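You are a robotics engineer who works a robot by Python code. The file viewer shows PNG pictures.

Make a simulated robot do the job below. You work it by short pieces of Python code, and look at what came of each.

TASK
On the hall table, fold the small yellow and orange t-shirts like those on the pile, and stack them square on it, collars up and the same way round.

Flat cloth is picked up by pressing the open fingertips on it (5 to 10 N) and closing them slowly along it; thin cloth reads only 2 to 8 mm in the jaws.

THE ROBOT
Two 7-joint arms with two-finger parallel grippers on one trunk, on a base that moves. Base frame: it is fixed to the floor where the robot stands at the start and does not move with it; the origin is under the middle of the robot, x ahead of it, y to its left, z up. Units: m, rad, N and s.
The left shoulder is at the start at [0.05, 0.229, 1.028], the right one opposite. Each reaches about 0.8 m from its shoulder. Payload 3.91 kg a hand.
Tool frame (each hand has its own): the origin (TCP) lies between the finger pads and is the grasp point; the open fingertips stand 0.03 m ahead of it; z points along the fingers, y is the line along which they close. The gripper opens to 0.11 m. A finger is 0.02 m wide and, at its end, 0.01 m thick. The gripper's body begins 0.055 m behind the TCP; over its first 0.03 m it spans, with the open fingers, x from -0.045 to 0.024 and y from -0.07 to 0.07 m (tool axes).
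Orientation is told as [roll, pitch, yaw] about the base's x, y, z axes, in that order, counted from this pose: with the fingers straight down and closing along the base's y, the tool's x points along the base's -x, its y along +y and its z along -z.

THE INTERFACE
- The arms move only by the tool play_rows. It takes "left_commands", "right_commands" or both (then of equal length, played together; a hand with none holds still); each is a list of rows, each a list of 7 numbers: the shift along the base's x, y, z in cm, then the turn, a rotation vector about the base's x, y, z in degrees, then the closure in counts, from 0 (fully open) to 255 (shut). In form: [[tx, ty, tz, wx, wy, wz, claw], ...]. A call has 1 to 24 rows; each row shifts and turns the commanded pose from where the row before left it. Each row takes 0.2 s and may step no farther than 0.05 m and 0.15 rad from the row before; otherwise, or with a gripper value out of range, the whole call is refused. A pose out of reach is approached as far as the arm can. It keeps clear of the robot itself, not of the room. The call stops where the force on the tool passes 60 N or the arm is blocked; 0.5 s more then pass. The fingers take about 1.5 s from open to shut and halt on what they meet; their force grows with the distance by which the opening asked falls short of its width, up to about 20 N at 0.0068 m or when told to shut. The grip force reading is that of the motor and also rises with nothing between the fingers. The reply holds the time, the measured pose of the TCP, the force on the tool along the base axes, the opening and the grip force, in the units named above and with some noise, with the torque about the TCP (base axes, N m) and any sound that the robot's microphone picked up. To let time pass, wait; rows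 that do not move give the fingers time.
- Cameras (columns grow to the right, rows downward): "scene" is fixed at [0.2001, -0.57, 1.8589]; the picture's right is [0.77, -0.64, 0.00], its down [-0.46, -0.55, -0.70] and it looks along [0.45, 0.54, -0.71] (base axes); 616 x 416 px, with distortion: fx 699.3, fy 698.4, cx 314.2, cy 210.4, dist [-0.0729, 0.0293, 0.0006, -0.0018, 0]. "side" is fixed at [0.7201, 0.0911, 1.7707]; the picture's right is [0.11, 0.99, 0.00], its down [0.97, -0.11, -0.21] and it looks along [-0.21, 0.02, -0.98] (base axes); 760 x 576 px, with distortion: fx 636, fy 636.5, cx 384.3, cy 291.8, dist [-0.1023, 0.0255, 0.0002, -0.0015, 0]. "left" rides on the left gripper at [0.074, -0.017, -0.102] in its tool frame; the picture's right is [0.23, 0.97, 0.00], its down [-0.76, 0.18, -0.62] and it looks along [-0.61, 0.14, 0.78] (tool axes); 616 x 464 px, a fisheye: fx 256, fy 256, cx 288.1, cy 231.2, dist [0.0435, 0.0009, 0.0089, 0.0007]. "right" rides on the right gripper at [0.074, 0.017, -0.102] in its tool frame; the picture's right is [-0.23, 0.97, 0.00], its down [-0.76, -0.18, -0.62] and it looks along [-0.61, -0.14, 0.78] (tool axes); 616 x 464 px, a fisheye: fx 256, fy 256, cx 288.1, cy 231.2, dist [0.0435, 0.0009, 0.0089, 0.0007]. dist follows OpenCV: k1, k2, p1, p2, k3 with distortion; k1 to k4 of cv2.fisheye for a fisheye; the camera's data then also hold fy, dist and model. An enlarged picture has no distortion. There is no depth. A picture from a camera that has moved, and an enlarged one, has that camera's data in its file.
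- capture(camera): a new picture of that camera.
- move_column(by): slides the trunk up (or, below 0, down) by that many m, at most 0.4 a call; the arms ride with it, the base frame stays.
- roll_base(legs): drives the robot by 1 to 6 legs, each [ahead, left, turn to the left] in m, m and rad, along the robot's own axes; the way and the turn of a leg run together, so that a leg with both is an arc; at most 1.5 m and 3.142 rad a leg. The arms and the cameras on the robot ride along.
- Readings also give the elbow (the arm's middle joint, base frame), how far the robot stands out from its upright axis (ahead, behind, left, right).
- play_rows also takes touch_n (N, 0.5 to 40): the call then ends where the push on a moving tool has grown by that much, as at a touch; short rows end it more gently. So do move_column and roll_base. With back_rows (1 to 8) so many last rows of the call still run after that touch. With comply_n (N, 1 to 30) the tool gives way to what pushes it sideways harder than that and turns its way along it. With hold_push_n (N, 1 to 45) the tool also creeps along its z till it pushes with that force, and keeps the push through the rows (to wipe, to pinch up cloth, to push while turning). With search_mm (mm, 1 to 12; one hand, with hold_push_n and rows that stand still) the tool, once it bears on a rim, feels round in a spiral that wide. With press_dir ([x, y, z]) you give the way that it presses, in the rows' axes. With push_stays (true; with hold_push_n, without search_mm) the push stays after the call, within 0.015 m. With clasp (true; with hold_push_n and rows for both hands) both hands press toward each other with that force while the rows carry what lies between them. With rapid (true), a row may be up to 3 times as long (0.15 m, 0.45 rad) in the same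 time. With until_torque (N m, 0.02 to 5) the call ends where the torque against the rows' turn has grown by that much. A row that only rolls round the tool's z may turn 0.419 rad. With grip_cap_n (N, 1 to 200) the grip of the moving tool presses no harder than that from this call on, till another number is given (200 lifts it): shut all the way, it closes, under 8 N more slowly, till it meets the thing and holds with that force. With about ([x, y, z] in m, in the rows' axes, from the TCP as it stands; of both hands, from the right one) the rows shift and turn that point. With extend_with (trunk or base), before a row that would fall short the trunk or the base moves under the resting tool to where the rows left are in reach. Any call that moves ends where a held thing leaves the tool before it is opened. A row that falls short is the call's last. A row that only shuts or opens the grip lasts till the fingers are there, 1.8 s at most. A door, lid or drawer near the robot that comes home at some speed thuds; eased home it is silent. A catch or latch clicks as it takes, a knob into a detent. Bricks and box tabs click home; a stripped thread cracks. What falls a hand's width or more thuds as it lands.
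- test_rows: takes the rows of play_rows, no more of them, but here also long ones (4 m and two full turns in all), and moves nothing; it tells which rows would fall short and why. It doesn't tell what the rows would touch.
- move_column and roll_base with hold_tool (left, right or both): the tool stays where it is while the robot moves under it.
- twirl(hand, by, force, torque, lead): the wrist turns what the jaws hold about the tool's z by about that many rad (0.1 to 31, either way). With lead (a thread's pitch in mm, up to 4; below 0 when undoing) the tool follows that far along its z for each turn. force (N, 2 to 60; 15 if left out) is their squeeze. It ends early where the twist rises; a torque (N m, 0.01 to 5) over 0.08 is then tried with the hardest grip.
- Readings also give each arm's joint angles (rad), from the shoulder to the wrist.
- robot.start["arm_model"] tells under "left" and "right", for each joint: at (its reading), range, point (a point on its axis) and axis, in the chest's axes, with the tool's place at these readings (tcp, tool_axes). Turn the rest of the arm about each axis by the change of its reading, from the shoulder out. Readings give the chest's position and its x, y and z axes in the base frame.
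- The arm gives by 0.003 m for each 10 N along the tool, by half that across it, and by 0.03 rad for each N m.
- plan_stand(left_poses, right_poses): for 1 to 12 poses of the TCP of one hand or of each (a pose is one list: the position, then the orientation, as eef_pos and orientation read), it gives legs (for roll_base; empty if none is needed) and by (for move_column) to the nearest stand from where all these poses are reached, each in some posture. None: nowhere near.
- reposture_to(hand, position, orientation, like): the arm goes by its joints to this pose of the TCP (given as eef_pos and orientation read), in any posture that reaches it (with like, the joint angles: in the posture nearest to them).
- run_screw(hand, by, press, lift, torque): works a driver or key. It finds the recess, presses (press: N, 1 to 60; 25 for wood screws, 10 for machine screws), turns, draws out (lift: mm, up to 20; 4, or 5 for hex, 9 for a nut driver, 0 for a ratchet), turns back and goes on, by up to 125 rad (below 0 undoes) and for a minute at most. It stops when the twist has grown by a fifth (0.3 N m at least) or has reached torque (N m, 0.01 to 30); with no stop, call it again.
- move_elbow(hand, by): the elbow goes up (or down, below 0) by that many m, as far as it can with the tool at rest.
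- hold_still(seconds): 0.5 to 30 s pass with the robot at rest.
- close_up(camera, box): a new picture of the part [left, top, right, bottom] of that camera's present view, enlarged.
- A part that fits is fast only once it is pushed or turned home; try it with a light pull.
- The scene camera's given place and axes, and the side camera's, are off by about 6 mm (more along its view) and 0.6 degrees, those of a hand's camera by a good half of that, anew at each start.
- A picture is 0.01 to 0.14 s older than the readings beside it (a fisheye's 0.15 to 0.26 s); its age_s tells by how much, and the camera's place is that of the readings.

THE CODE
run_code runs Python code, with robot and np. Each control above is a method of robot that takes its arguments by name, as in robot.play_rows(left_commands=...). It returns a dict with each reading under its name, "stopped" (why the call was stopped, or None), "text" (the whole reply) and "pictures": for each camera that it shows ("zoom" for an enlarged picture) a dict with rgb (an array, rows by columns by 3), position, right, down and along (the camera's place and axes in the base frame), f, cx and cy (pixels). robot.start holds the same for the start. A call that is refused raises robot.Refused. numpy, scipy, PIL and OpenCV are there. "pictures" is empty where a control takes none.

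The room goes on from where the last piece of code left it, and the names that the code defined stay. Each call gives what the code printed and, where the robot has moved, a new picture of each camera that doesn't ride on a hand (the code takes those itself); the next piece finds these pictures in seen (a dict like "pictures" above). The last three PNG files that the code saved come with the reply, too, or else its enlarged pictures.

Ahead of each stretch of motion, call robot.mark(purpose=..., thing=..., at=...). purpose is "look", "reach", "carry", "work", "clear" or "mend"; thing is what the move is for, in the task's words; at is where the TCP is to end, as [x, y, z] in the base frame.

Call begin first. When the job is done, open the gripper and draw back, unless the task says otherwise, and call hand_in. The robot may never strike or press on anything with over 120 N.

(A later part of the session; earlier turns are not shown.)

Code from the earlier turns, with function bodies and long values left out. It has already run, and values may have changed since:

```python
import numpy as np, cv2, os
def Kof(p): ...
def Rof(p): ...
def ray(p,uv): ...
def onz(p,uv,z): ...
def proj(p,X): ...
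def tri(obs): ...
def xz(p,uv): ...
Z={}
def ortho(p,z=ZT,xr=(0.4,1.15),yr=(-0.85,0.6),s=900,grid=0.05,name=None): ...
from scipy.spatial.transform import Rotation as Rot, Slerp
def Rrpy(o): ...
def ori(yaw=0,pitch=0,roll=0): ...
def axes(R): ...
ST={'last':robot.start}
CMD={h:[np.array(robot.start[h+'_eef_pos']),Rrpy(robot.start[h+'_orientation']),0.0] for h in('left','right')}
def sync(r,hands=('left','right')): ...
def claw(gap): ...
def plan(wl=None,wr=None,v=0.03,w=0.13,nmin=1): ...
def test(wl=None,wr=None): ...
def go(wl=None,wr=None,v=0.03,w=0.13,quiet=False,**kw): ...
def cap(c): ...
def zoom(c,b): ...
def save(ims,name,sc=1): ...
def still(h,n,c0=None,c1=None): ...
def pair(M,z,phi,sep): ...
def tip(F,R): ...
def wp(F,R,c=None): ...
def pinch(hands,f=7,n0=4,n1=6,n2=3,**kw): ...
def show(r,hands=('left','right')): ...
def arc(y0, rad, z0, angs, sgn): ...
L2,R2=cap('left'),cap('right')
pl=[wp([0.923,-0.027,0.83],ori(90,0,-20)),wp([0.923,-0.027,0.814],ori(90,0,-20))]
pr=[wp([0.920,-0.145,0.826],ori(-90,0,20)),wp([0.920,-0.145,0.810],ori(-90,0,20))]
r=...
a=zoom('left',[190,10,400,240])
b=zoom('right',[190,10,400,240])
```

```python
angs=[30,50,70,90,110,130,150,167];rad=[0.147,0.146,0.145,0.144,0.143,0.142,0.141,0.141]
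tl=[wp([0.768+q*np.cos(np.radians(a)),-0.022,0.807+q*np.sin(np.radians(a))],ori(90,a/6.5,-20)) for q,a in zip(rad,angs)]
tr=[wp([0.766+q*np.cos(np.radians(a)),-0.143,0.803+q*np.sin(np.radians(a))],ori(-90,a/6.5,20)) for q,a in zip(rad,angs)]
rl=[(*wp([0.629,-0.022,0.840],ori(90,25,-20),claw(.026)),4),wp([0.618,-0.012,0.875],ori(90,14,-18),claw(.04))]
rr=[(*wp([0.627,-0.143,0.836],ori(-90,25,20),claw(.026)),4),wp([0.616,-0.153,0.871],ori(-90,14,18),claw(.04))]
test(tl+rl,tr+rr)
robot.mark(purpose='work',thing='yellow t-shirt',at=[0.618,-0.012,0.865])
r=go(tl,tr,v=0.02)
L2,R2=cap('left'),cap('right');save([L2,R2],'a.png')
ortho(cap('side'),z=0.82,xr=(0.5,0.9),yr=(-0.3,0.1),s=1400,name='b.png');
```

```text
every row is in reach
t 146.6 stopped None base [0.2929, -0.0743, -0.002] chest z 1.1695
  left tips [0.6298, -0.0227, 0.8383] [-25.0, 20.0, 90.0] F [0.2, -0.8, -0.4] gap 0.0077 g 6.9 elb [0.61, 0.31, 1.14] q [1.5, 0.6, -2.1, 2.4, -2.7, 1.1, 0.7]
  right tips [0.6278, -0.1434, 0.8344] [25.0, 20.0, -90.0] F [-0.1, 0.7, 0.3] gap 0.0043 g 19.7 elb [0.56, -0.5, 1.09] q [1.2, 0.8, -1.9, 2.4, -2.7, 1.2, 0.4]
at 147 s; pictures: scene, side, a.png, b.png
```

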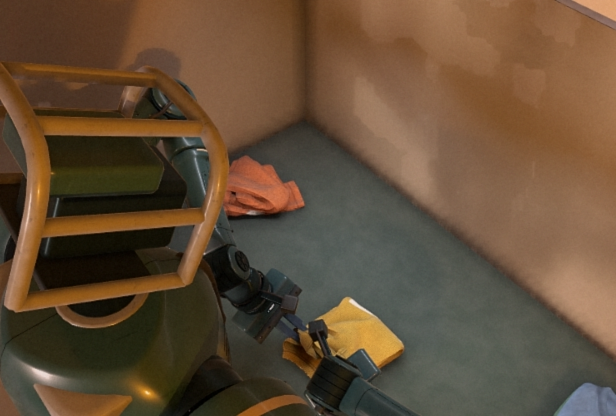

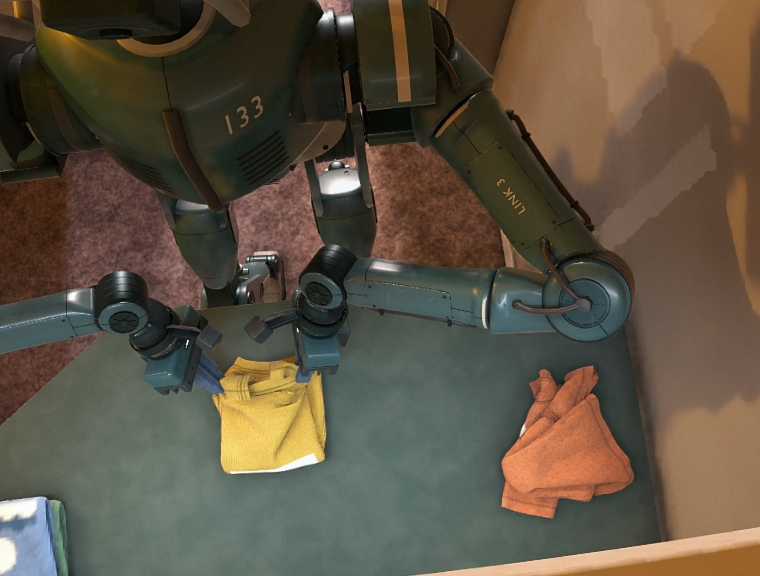

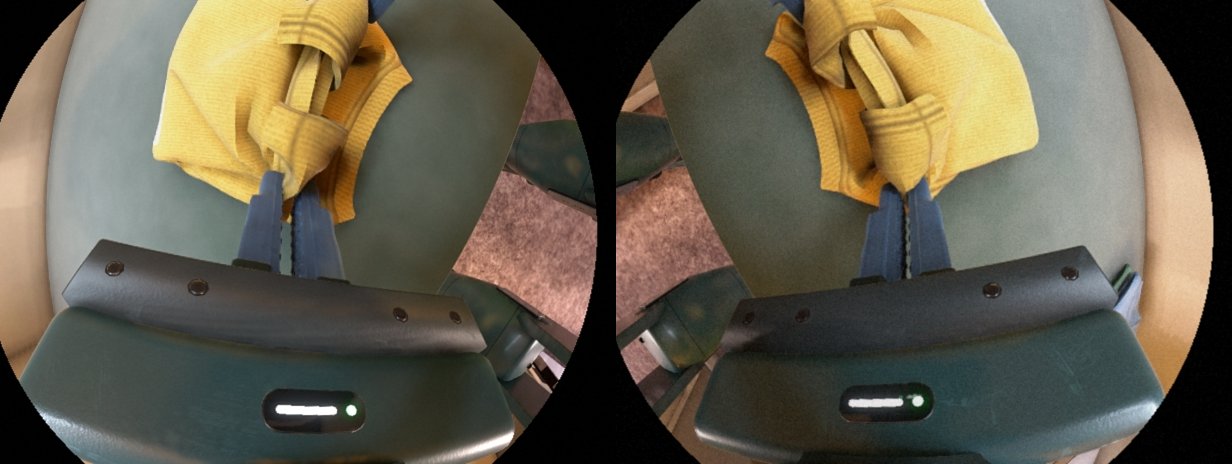

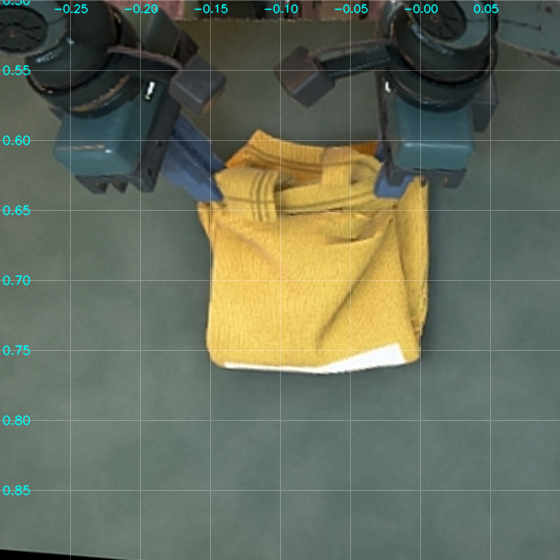

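```python
sync(ST['last'])
robot.mark(purpose='clear',thing='yellow t-shirt',at=[0.61,0.0,0.90])
rl=[wp([0.628,-0.010,0.830],ori(90,25,-20),255),(*wp([0.626,-0.010,0.834],ori(90,25,-20),claw(.03)),4),wp([0.618,0.002,0.875],ori(90,14,-18),claw(.04))]
rr=[wp([0.627,-0.146,0.828],ori(-90,25,20),255),(*wp([0.625,-0.146,0.832],ori(-90,25,20),claw(.03)),4),wp([0.616,-0.158,0.873],ori(-90,14,18),claw(.04))]
r=go(rl,rr,v=0.02,quiet=True)
robot.mark(purpose='reach',thing='yellow t-shirt',at=[0.748,-0.01,0.84])
r=go([wp([0.745,-0.005,0.87],ori(90,-5,-20),claw(.05))],[wp([0.745,-0.15,0.866],ori(-90,-5,20),claw(.05))],v=0.03);sync(r)
L2,R2=cap('left'),cap('right');save([L2,R2],'a.png')
save([zoom('side',[195,335,345,486]),zoom('scene',[265,280,425,410])],'b.png')
save([ortho(L2,z=0.82,xr=(0.57,0.82),yr=(-0.2,0.04),s=2000),ortho(R2,z=0.816,xr=(0.57,0.82),yr=(-0.2,0.04),s=2000)],'c.png')
```

```text
t 151.0 stopped None base [0.2929, -0.0743, -0.002] chest z 1.1697
  left tips [0.7446, -0.0051, 0.8706] [5.0, 21.0, 90.0] F [-0.5, 0.8, 0.2] gap 0.0485 g 0.0 elb [0.61, 0.3, 1.19] q [1.7, 0.6, -2.0, 1.7, -1.2, 0.9, -0.7]
  right tips [0.7452, -0.149, 0.8666] [-5.0, 21.0, -90.0] F [-0.1, 0.2, 0.4] gap 0.0503 g 0.1 elb [0.6, -0.47, 1.14] q [1.5, 0.6, -1.7, 1.7, -1.4, 1.1, -0.6]
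at 151 s; pictures: scene, side, a.png, b.png, c.png
```

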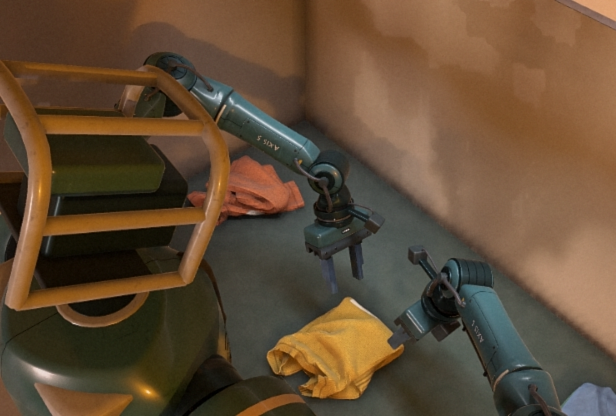

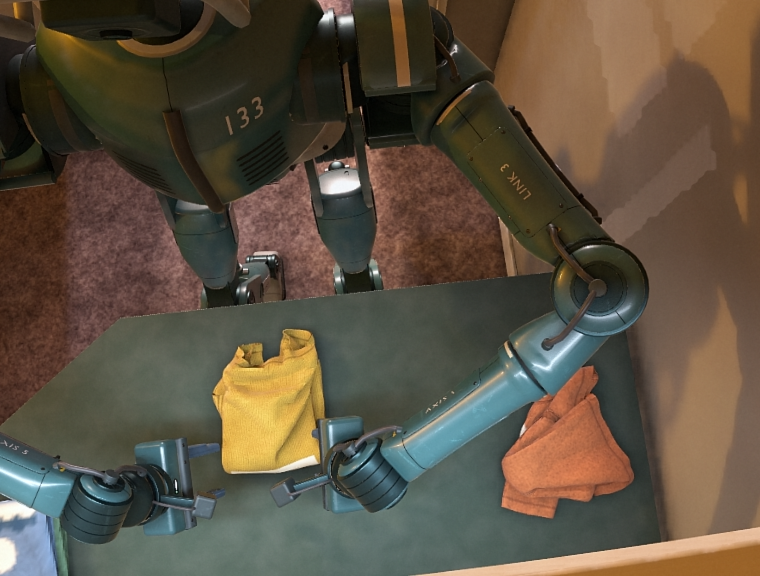

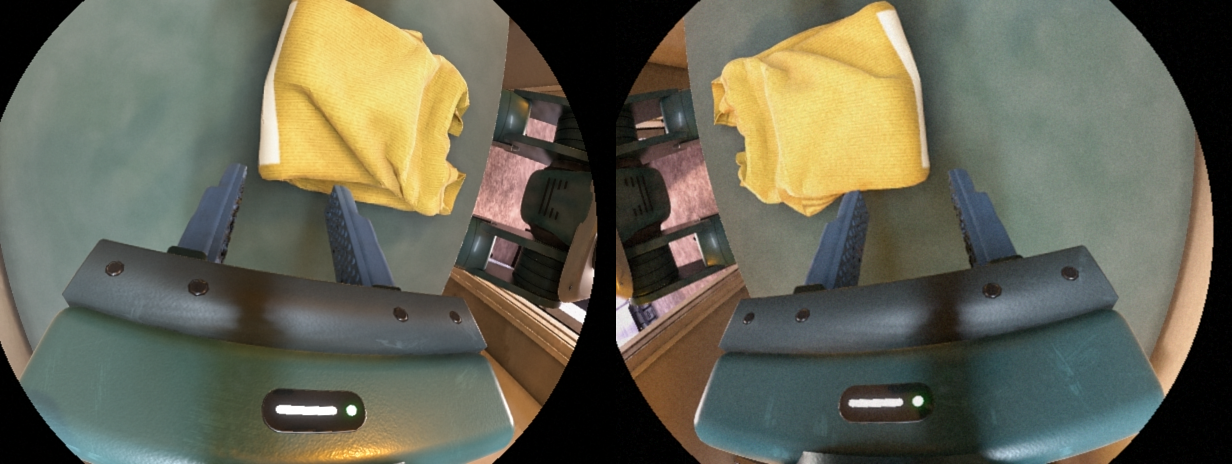

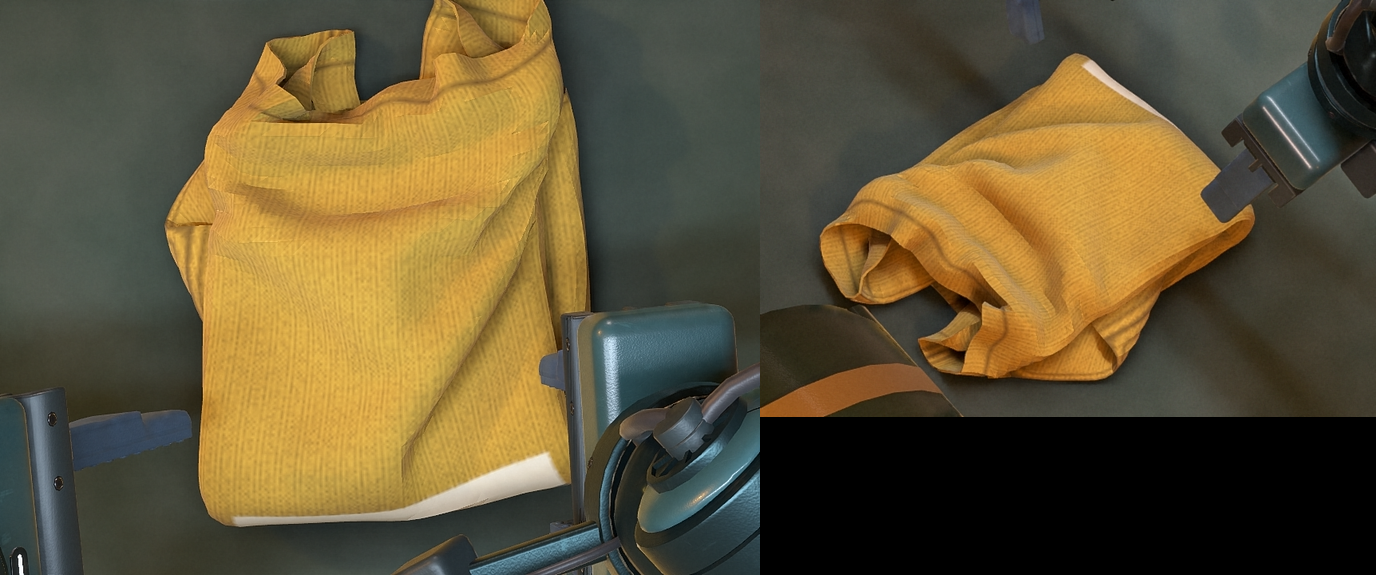

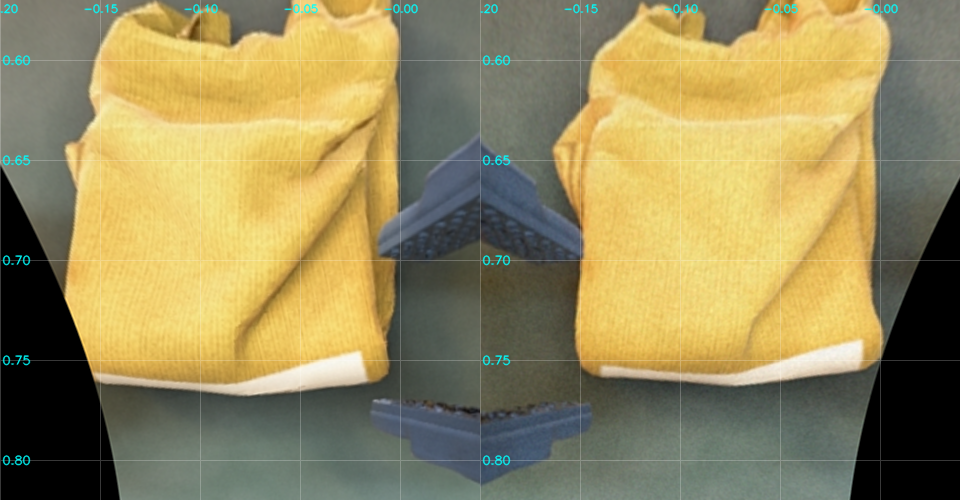

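```python
pl=[wp([0.741,-0.025,0.84],ori(90,-8,-20),claw(.046)),wp([0.741,-0.025,0.818],ori(90,-8,-20))]
pr=[wp([0.741,-0.141,0.836],ori(-90,-8,20),claw(.046)),wp([0.741,-0.141,0.814],ori(-90,-8,20))]
test(pl,pr)
r=go(pl,pr,v=0.015,quiet=True)
r=pinch(['left','right'],f=7,n0=6,n1=8,n2=3)
robot.mark(purpose='carry',thing='yellow t-shirt',at=[0.77,-0.42,0.88])
r=go([(None,None,255,2),wp([0.735,-0.024,0.855],ori(90,-2,-20),255)],[(None,None,255,2),wp([0.735,-0.142,0.851],ori(-90,-2,20),255)],v=0.015);sync(r)
a=zoom('left',[190,10,430,240]);b=zoom('right',[160,10,400,240]);save([a,b],'a.png')
```

```text
every row is in reach
t 156.2 stopped stopped in row 11 (left hand): the held thing left the tool; the commanded pose is now the measured one base [0.293, -0.0743, -0.002] chest z 1.1695
  left tips [0.7389, -0.0291, 0.8122] [8.0, 20.0, 90.0] F [0.3, 0.3, 3.4] gap 0.0182 g 1.6 elb [0.63, 0.27, 1.15] q [1.5, 0.4, -2.0, 1.5, -1.2, 0.9, -0.7]
  right tips [0.7399, -0.1375, 0.8046] [-8.0, 20.0, -90.0] F [-0.7, -0.7, 2.9] gap 0.0177 g 1.6 elb [0.61, -0.44, 1.1] q [1.3, 0.5, -1.8, 1.5, -1.4, 1.1, -0.7]
   ['stopped in row 11 (left hand): the held thing left the tool; the commanded pose is now the measured one']
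t 158.4 stopped None base [0.2929, -0.0743, -0.002] chest z 1.1696
  left tips [0.7347, -0.0244, 0.8549] [2.0, 20.0, 90.0] F [0.0, -2.2, 0.4] gap 0.0078 g 12.8 elb [0.62, 0.29, 1.19] q [1.7, 0.5, -2.1, 1.7, -1.3, 0.8, -0.5]
  right tips [0.7352, -0.142, 0.851] [-2.0, 20.0, -90.0] F [-0.7, 2.6, 0.1] gap 0.007 g 16.5 elb [0.6, -0.47, 1.13] q [1.4, 0.6, -1.7, 1.7, -1.5, 1.0, -0.5]
at 159 s; pictures: scene, side, a.png
```

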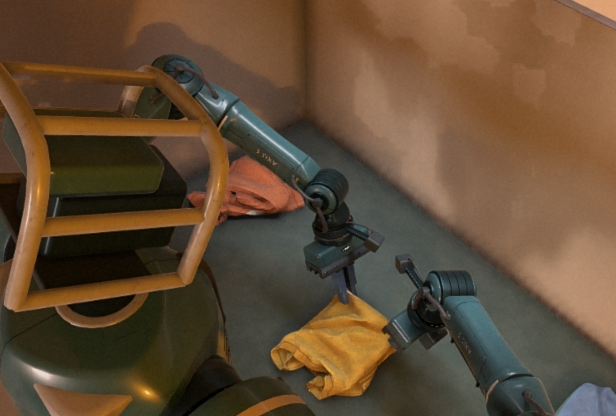

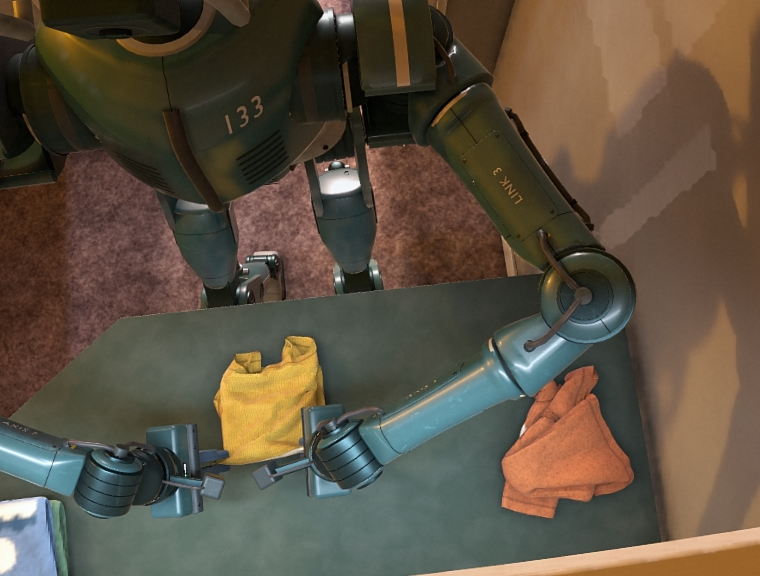

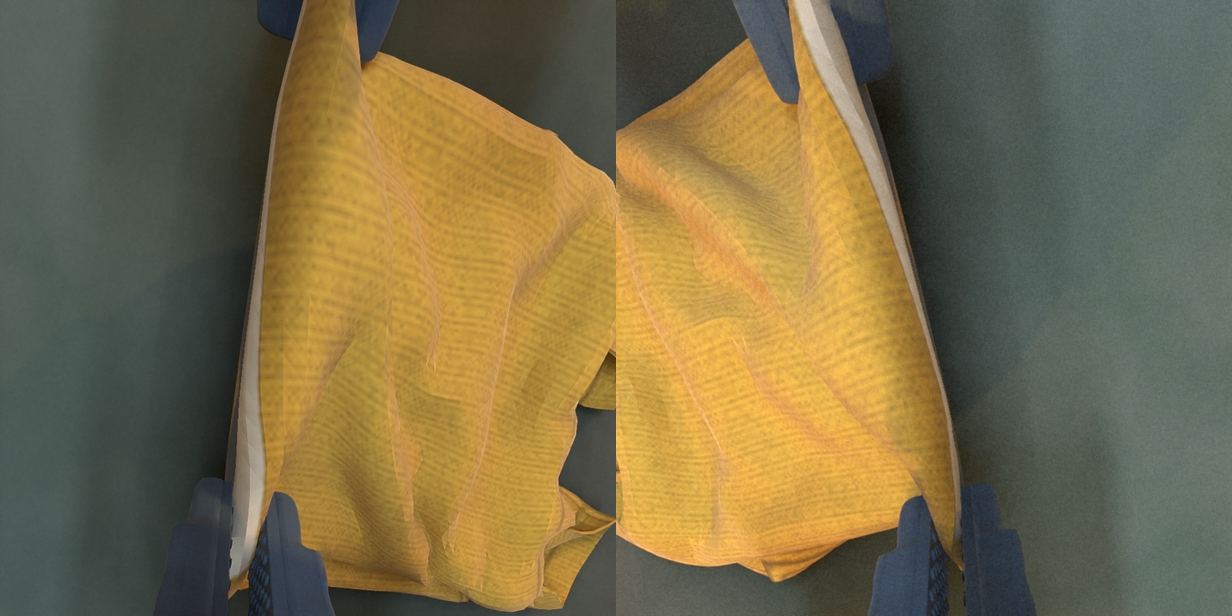

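```python
r=go([wp([0.70,-0.021,0.93],ori(90,3,-20),255),wp([0.69,-0.018,1.02],ori(90,10,-20),255),wp([0.74,-0.017,1.08],ori(90,18,-20),255)],
     [wp([0.70,-0.135,0.926],ori(-90,3,20),255),wp([0.69,-0.132,1.016],ori(-90,10,20),255),wp([0.74,-0.131,1.076],ori(-90,18,20),255)],v=0.022);sync(r)
save([zoom('scene',[290,190,480,360]),zoom('side',[190,400,350,560])],'a.png',0.8)
if r['left_finger_gap']>0.004 and r['right_finger_gap']>0.004 and not r['stopped']:
    r=robot.roll_base(legs=[[-0.008,-0.455,0.087]]);sync(r);show(r)
L2,R2=cap('left'),cap('right');save([L2,R2],'b.png')
```

```text
t 163.4 stopped None base [0.2929, -0.0743, -0.002] chest z 1.1701
  left tips [0.7409, -0.0157, 1.0794] [-18.0, 20.0, 90.0] F [-0.1, -1.7, -0.3] gap 0.0077 g 12.6 elb [0.56, 0.33, 1.31] q [2.2, 0.7, -1.9, 2.0, -1.3, 1.0, -0.2]
  right tips [0.7414, -0.1313, 1.0764] [18.0, 20.0, -90.0] F [-0.2, 1.7, -0.5] gap 0.0068 g 16.3 elb [0.58, -0.49, 1.24] q [1.9, 0.7, -1.6, 2.0, -1.5, 1.3, -0.2]
t 168.6 stopped None base [0.3017, -0.5213, 0.085] chest z 1.1704
  left tips [0.7455, -0.4302, 1.0794] [-18.0, 20.0, 95.0] F [0.2, -1.6, 0.0] gap 0.0077 g 13.0 elb [0.53, -0.1, 1.31] q [2.2, 0.7, -1.9, 2.0, -1.3, 1.0, -0.2]
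  right tips [0.7558, -0.5451, 1.076] [18.0, 20.0, -85.0] F [-0.3, 1.4, 0.0] gap 0.0068 g 16.2 elb [0.63, -0.91, 1.24] q [1.9, 0.7, -1.6, 2.0, -1.5, 1.3, -0.2]
at 169 s; pictures: scene, side, a.png, b.png
```

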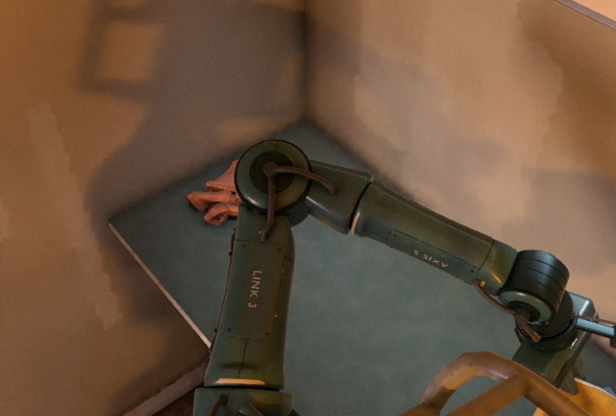

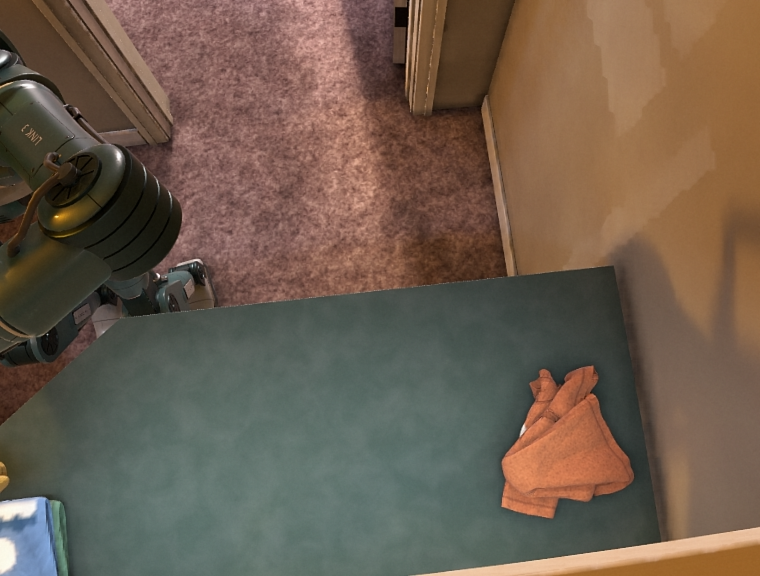

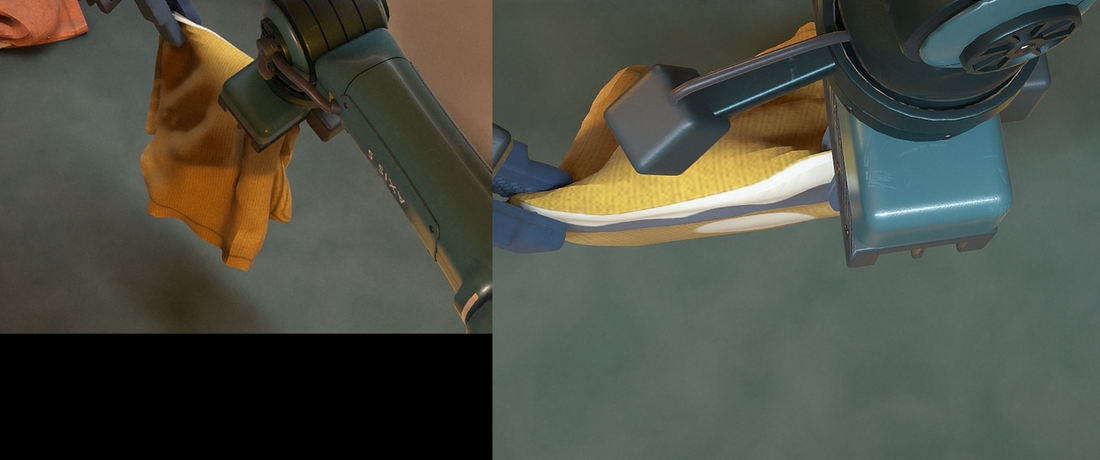

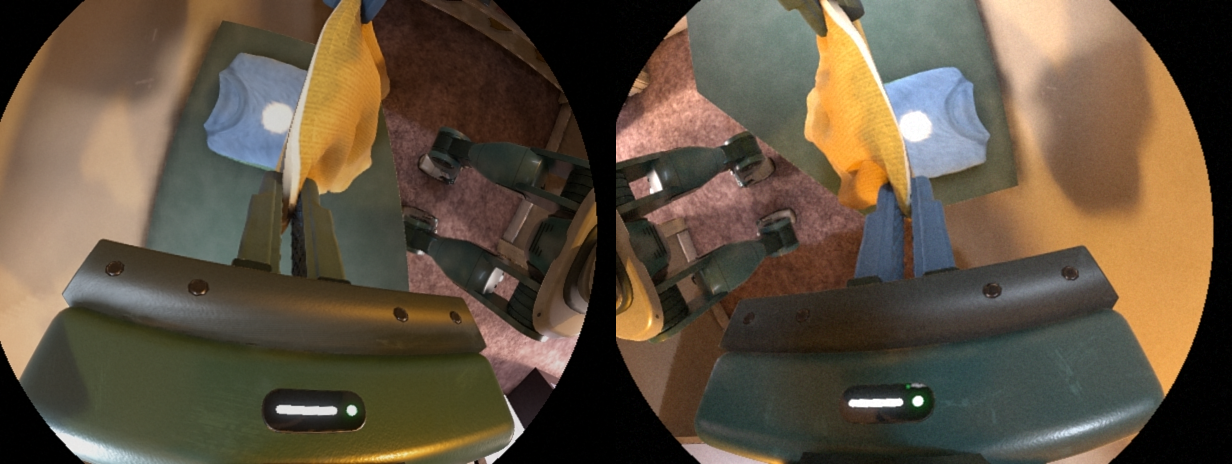

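```python
Z['a']=zoom('left',[195,20,405,230]);Z['b']=zoom('right',[175,20,390,230]);save([Z['a'],Z['b']],'a.png')
save([ortho(L2,z=0.84,xr=(0.72,1.0),yr=(-0.62,-0.35),s=2000),ortho(R2,z=0.838,xr=(0.72,1.0),yr=(-0.62,-0.35),s=2000)],'b.png')
```

```text
at 170 s; pictures: a.png, b.png
```

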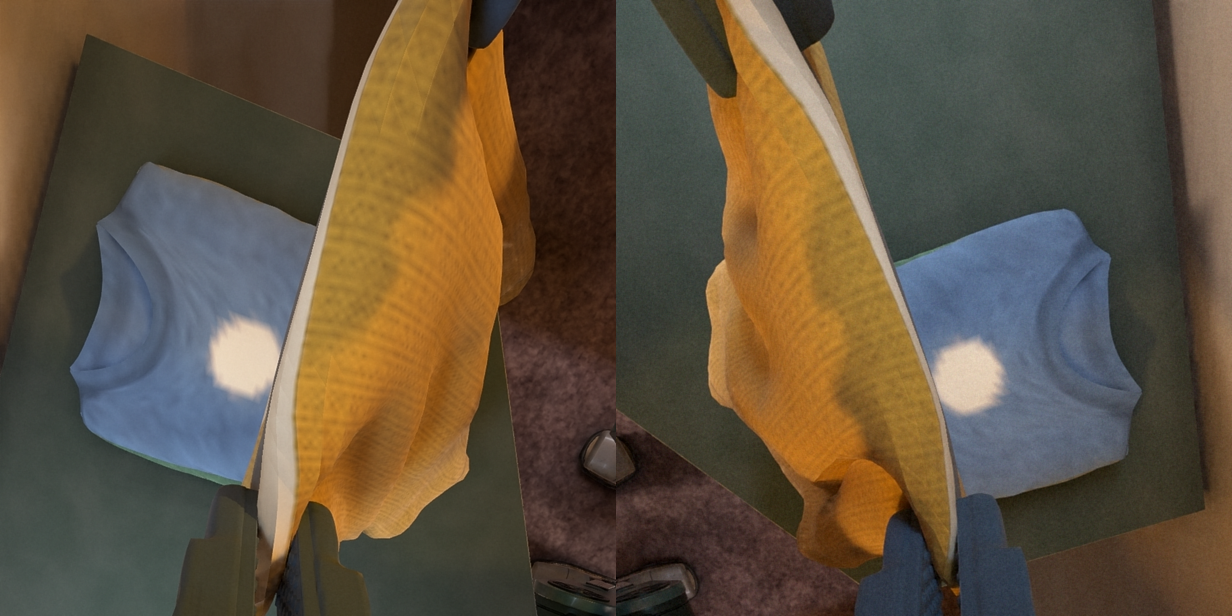

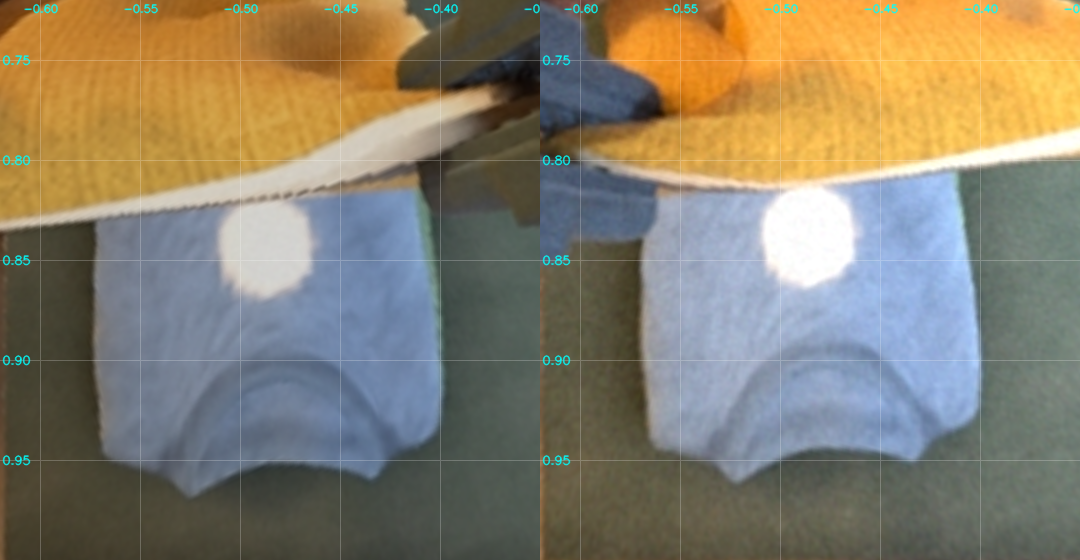

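```python
TH=4.5;Rz=Rot.from_euler('z',TH,degrees=True);U=Rz.apply([1,0,0]);V=Rz.apply([0,1,0]);PC=np.array([0.862,-0.487,0])
def onpile(x,z,pit,sep=0.113,lean=20,c=None,dv=0,n=None):
    M=PC+U*(x-0.862)+V*dv+[0,0,z]
    l=wp(M+V*sep/2+[0,0,0.002],Rz*ori(90,pit,-lean),c);r=wp(M-V*sep/2-[0,0,0.002],Rz*ori(-90,pit,lean),c)
    return (l+(n,),r+(n,)) if n else (l,r)
W=[onpile(*a) for a in [(0.90,1.07,24),(0.965,1.045,28),(0.962,1.025,30),(0.93,1.003,32),(0.893,0.975,35),(0.847,0.926,40),(0.81,0.882,44),(0.789,0.862,46)]]
wl,wr=[w[0] for w in W],[w[1] for w in W]
test(wl,wr)
robot.mark(purpose='carry',thing='yellow t-shirt',at=[0.77,-0.43,0.885])
r=go(wl,wr,v=0.018)
L2,R2=cap('left'),cap('right');save([L2,R2],'a.png')
save([ortho(L2,z=0.86,xr=(0.72,1.0),yr=(-0.62,-0.35),s=2000),ortho(R2,z=0.857,xr=(0.72,1.0),yr=(-0.62,-0.35),s=2000)],'b.png')
```

```text
every row is in reach
t 177.8 stopped None base [0.3017, -0.5214, 0.085] chest z 1.1708
  left tips [0.7844, -0.4368, 0.8648] [-46.0, 20.0, 95.0] F [0.7, -1.9, -0.5] gap 0.0077 g 12.7 elb [0.61, -0.15, 1.18] q [1.7, 0.4, -2.3, 2.1, -2.9, 1.0, 0.9]
  right tips [0.7943, -0.5472, 0.862] [45.0, 20.0, -86.0] F [0.0, 0.8, 0.5] gap 0.0066 g 16.0 elb [0.66, -0.86, 1.17] q [1.6, 0.5, -2.2, 2.1, -2.9, 1.0, 0.8]
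at 178 s; pictures: scene, side, a.png, b.png
```

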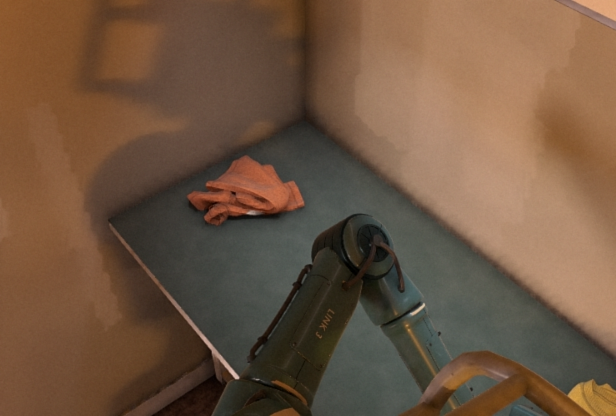

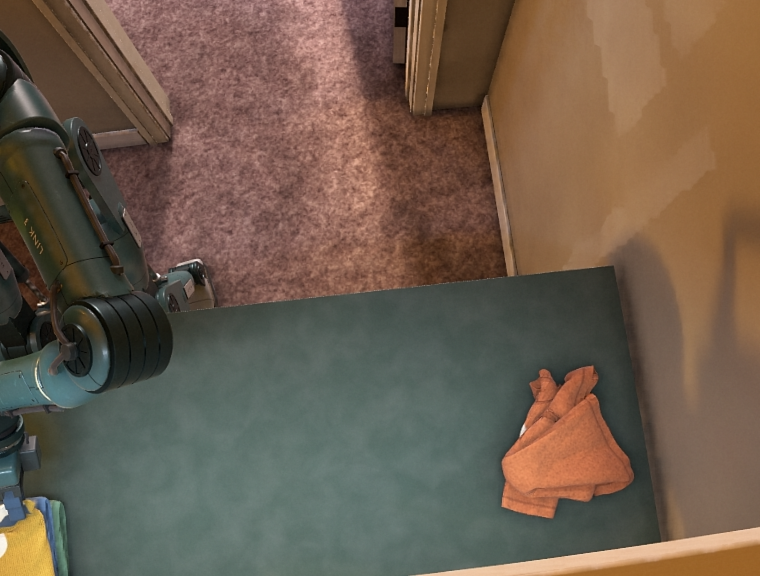

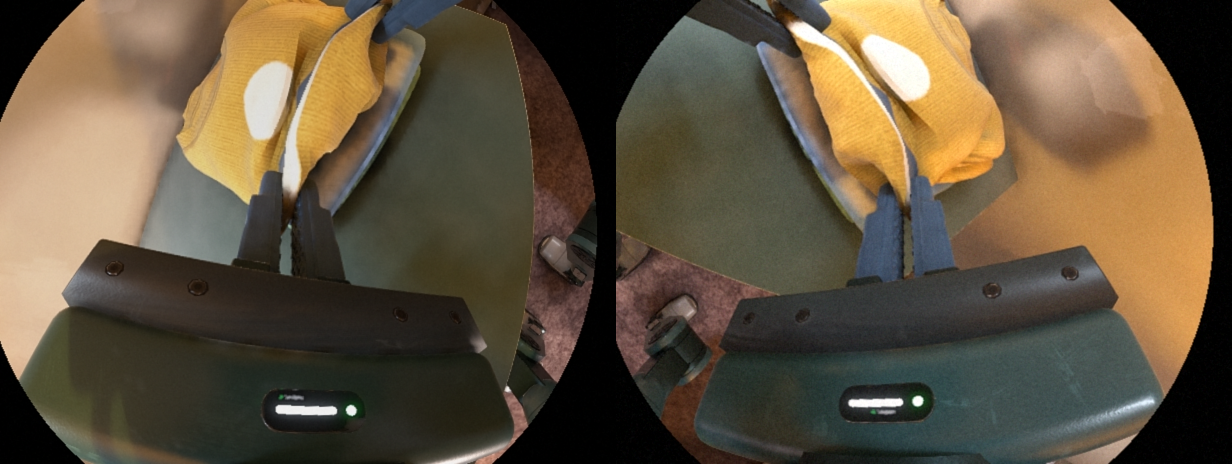

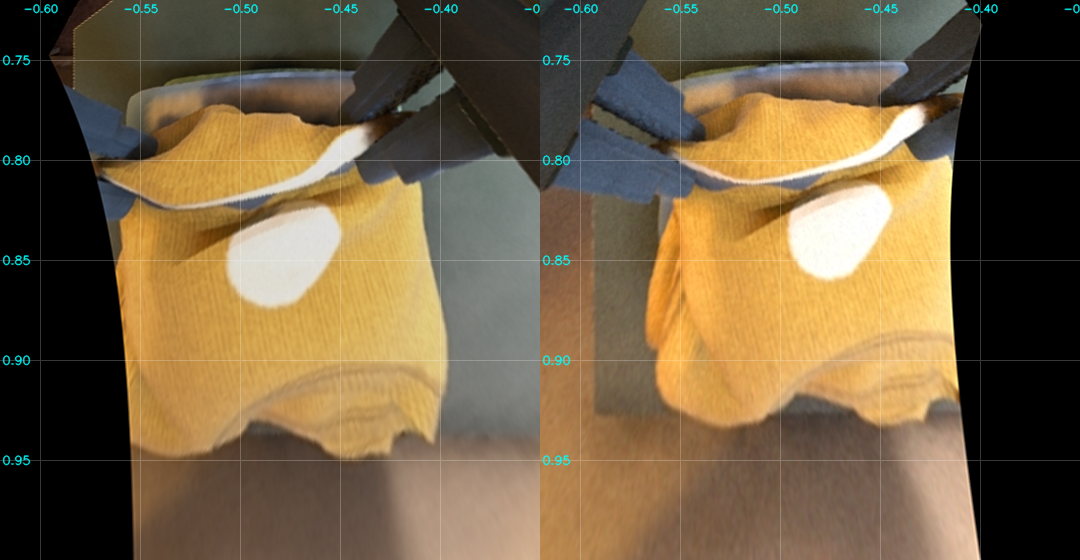

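```python
Z['a']=zoom('left',[165,0,430,240]);Z['b']=zoom('right',[130,0,400,240]);save([Z['a'],Z['b']],'a.png')
Z['c']=zoom('side',[0,480,90,576]);Z['d']=zoom('scene',[545,360,616,416]);save([Z['c'],Z['d']],'b.png',0.8)
```

```text
at 178 s; pictures: a.png, b.png
```

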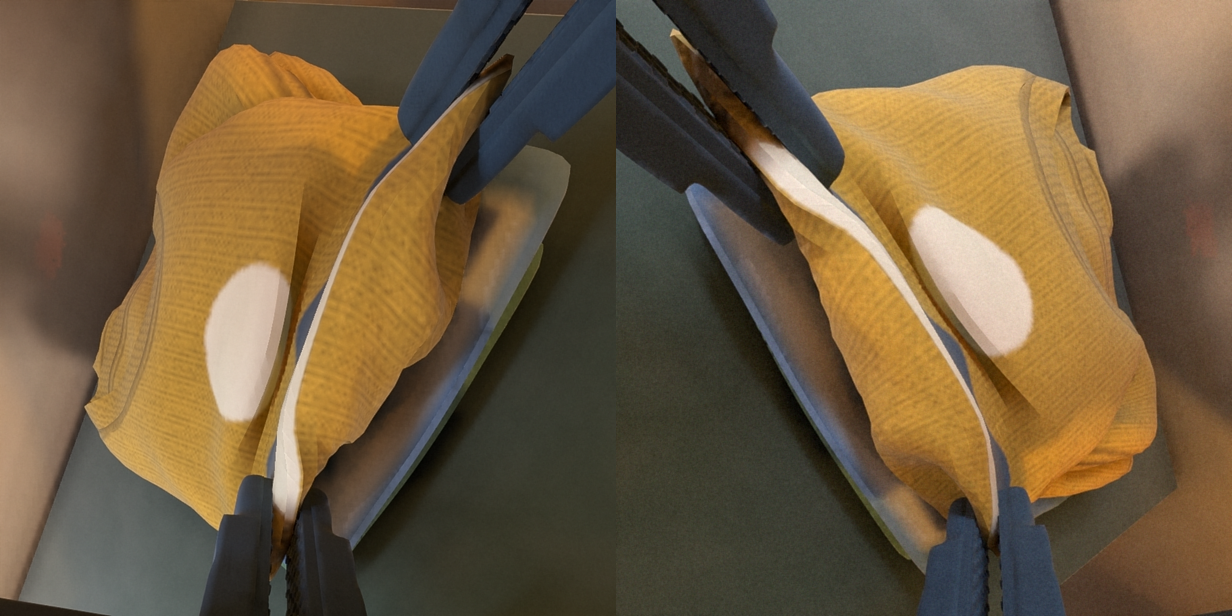

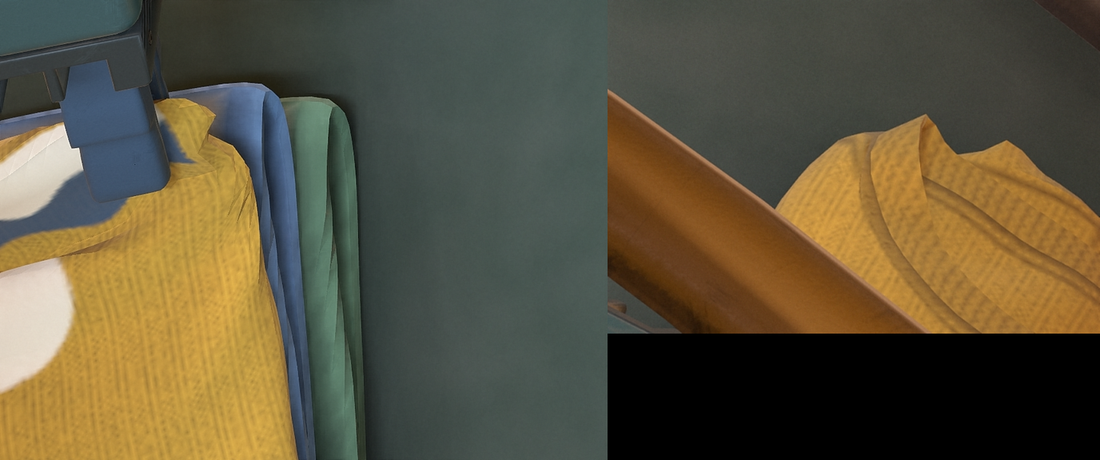

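```python
sync(ST['last'])
RL=lambda p,l=20:Rz*ori(90,p,-l);RR=lambda p,l=20:Rz*ori(-90,p,l)
wl=[wp([0.781,-0.436,0.866],RL(44),255),(*wp([0.779,-0.436,0.868],RL(44),claw(.028)),4),wp([0.752,-0.422,0.90],RL(38),claw(.032)),wp([0.80,-0.40,0.96],RL(15),claw(.036))]
wr=[wp([0.781,-0.549,0.863],RR(44),255),(*wp([0.779,-0.549,0.865],RR(44),claw(.028)),4),wp([0.755,-0.567,0.897],RR(38),claw(.032)),wp([0.81,-0.58,0.957],RR(15),claw(.036))]
test(wl,wr)
robot.mark(purpose='clear',thing='yellow t-shirt',at=[0.79,-0.39,0.985])
r=go(wl,wr,v=0.02);sync(r)
L2,R2=cap('left'),cap('right');
Z['a']=zoom('left',[140,10,380,250]);Z['b']=zoom('right',[200,10,440,250]);save([Z['a'],Z['b']],'a.png')
save([ortho(L2,z=0.868,xr=(0.72,1.0),yr=(-0.62,-0.35),s=2000),ortho(R2,z=0.865,xr=(0.72,1.0),yr=(-0.62,-0.35),s=2000)],'b.png')
```

```text
right hand would fall short: row 1, 2, 3, 4, 5 (row 1: joint 5 at its end (1 is at the shoulder); short by 0.014 m and 0.017 rad; another posture of the arm reaches the last pose; with extend_with the robot looks for a place from which the rows are in reach)
t 178.5 stopped None base [0.3017, -0.5213, 0.085] chest z 1.1703
  left tips [0.7812, -0.4362, 0.8664] [-44.0, 20.0, 94.0] F [1.0, -1.8, -0.6] gap 0.0077 g 12.5 elb [0.61, -0.15, 1.19] q [1.7, 0.4, -2.2, 2.1, -2.8, 1.0, 0.8]
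  right tips [0.7945, -0.5472, 0.8625] [45.0, 20.0, -86.0] F [0.0, 1.1, 0.5] gap 0.0066 g 15.8 elb [0.66, -0.86, 1.17] q [1.6, 0.5, -2.2, 2.1, -2.9, 1.0, 0.8]
   ['right hand out of reach, approached as far as the arm can: row 1 (row 1: joint 5 at its end (1 is at the shoulder); short by 0.014 m and 0.017 rad)']
at 179 s; pictures: scene, side, a.png, b.png
```

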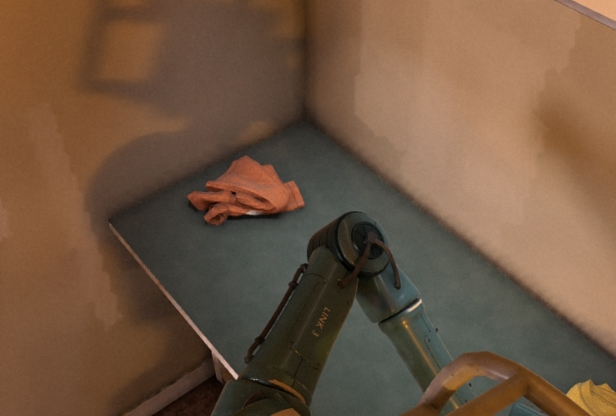

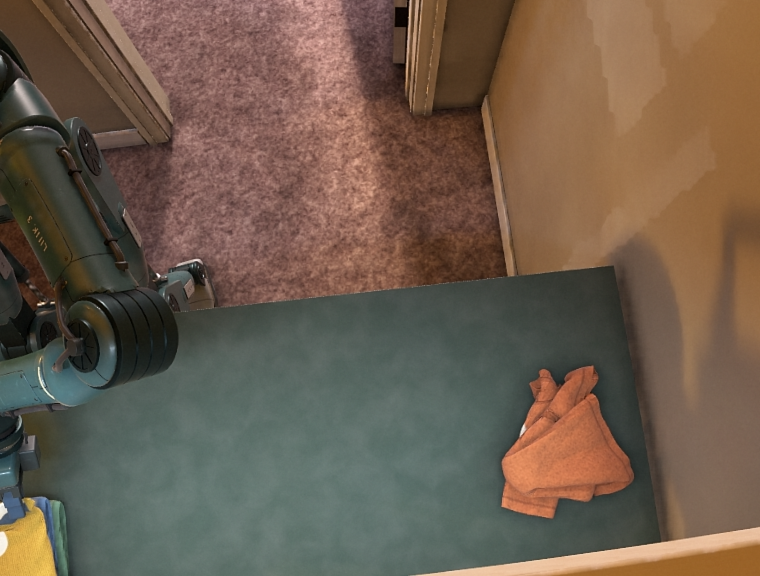

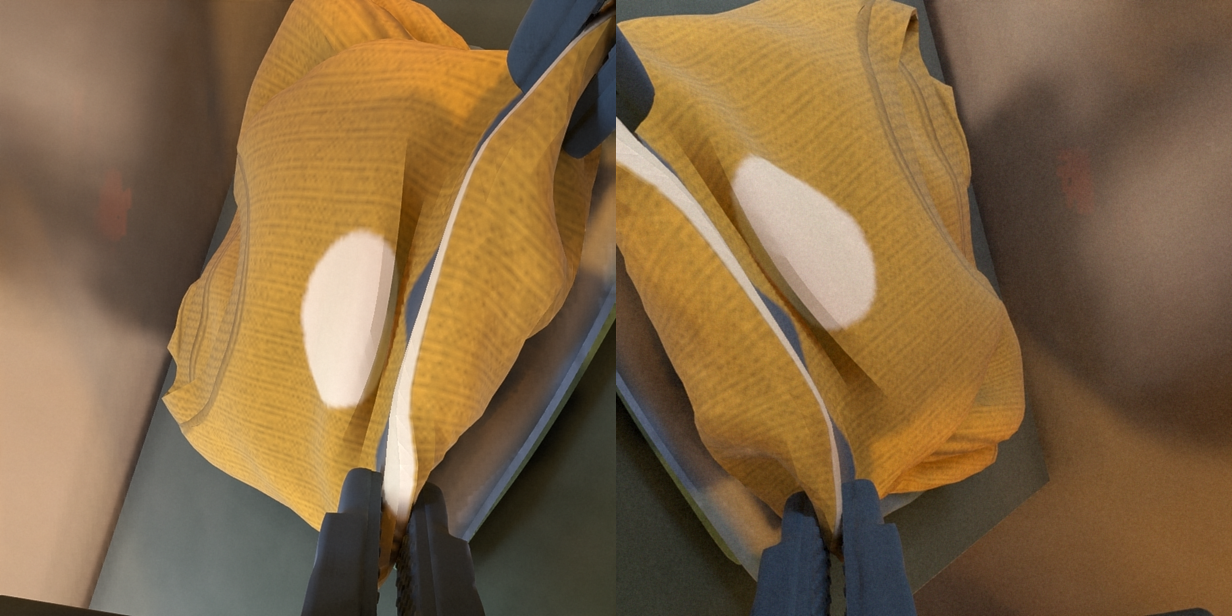

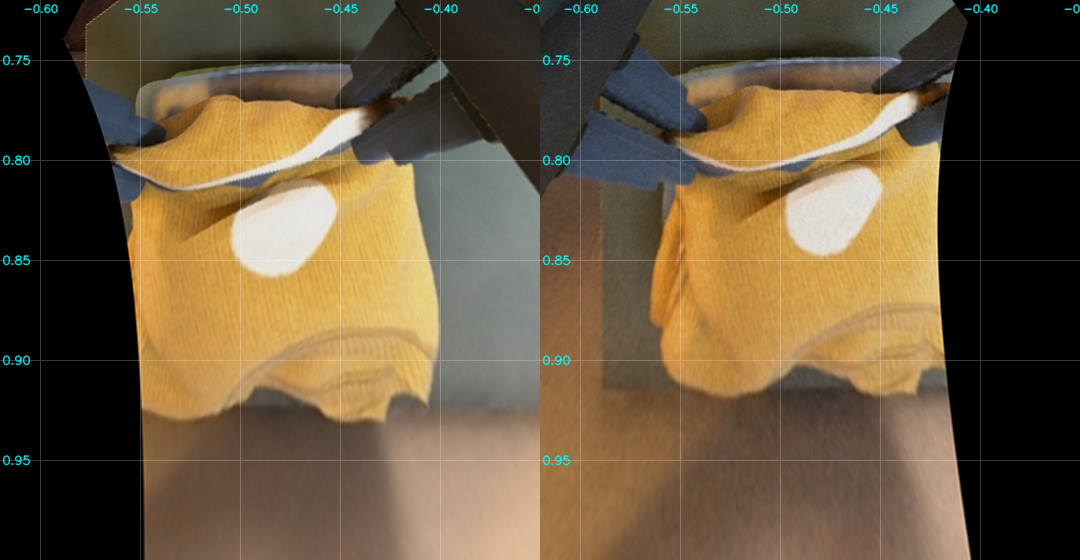

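```python
CMD['left'][2]=CMD['right'][2]=255
_go=go
def go(wl=None,wr=None,v=0.03,w=0.13,quiet=False,force=False,**kw):
    rows,cur=plan(wl,wr,v=1,w=2)
    t=robot.test_rows(**{h+'_commands':rows[h] for h in rows})['text']
    if 'every row is in reach' not in t and not force: raise RuntimeError(t)
    rows,cur=plan(wl,wr,v,w);n=len(next(iter(rows.values())))
    k=int(np.ceil(n/24));m=int(np.ceil(n/k))
    for a in range(0,n,m):
        r=robot.play_rows(**{h+'_commands':rows[h][a:a+m] for h in rows},**kw);ST['last']=r
        if r['stopped'] or 'out of reach' in r['text']:
            sync(r,list(rows));show(r,list(rows));raise RuntimeError('cut short in chunk from row %d of %d; claw state unknown'%(a,n))
    for h in rows: CMD[h]=cur[h]
    if not quiet: show(r,list(rows))
    return r
d=zoom('scene',[545,360,616,416])
print('collar tip L',tri([(Z['a'],(162,398)),(Z['b'],(300,8)),(d,(398,141))]))
print('hem tip',tri([(Z['a'],(167,344)),(Z['b'],(336,86)),(d,(497,175))]))
print('sun',tri([(Z['a'],(348,320)),(Z['b'],(192,243))]))
print('collar low',tri([(Z['a'],(246,270)),(Z['b'],(283,150))]))
for p in (40,34,28):
  for l in (20,26):
    print(p,l,end=' ')
    test([wp([0.781,-0.436,0.866],RL(p,l),255),wp([0.755,-0.422,0.90],RL(p-6,l)),wp([0.80,-0.40,0.96],RL(15))],[wp([0.781,-0.549,0.863],RR(p,l),255),wp([0.758,-0.567,0.897],RR(p-6,l)),wp([0.81,-0.58,0.957],RR(15))])
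```

```text
collar tip L (array([ 0.9259397 , -0.40448717,  0.86037736]), [0.0037, 0.006, 0.0029])
hem tip (array([ 0.93942836, -0.42552453,  0.85779704]), [0.0045, 0.005, 0.0007])
sun (array([ 0.80880934, -0.4790469 ,  0.88535569]), [0.0036, 0.0036])
collar low (array([ 0.81691524, -0.47595752,  0.91329591]), [0.0039, 0.0039])
40 20 every row is in reach
40 26 every row is in reach
34 20 every row is in reach
34 26 every row is in reach
28 20 every row is in reach
28 26 every row is in reach
at 179 s; pictures: scene, side, 256_zoom.png
```

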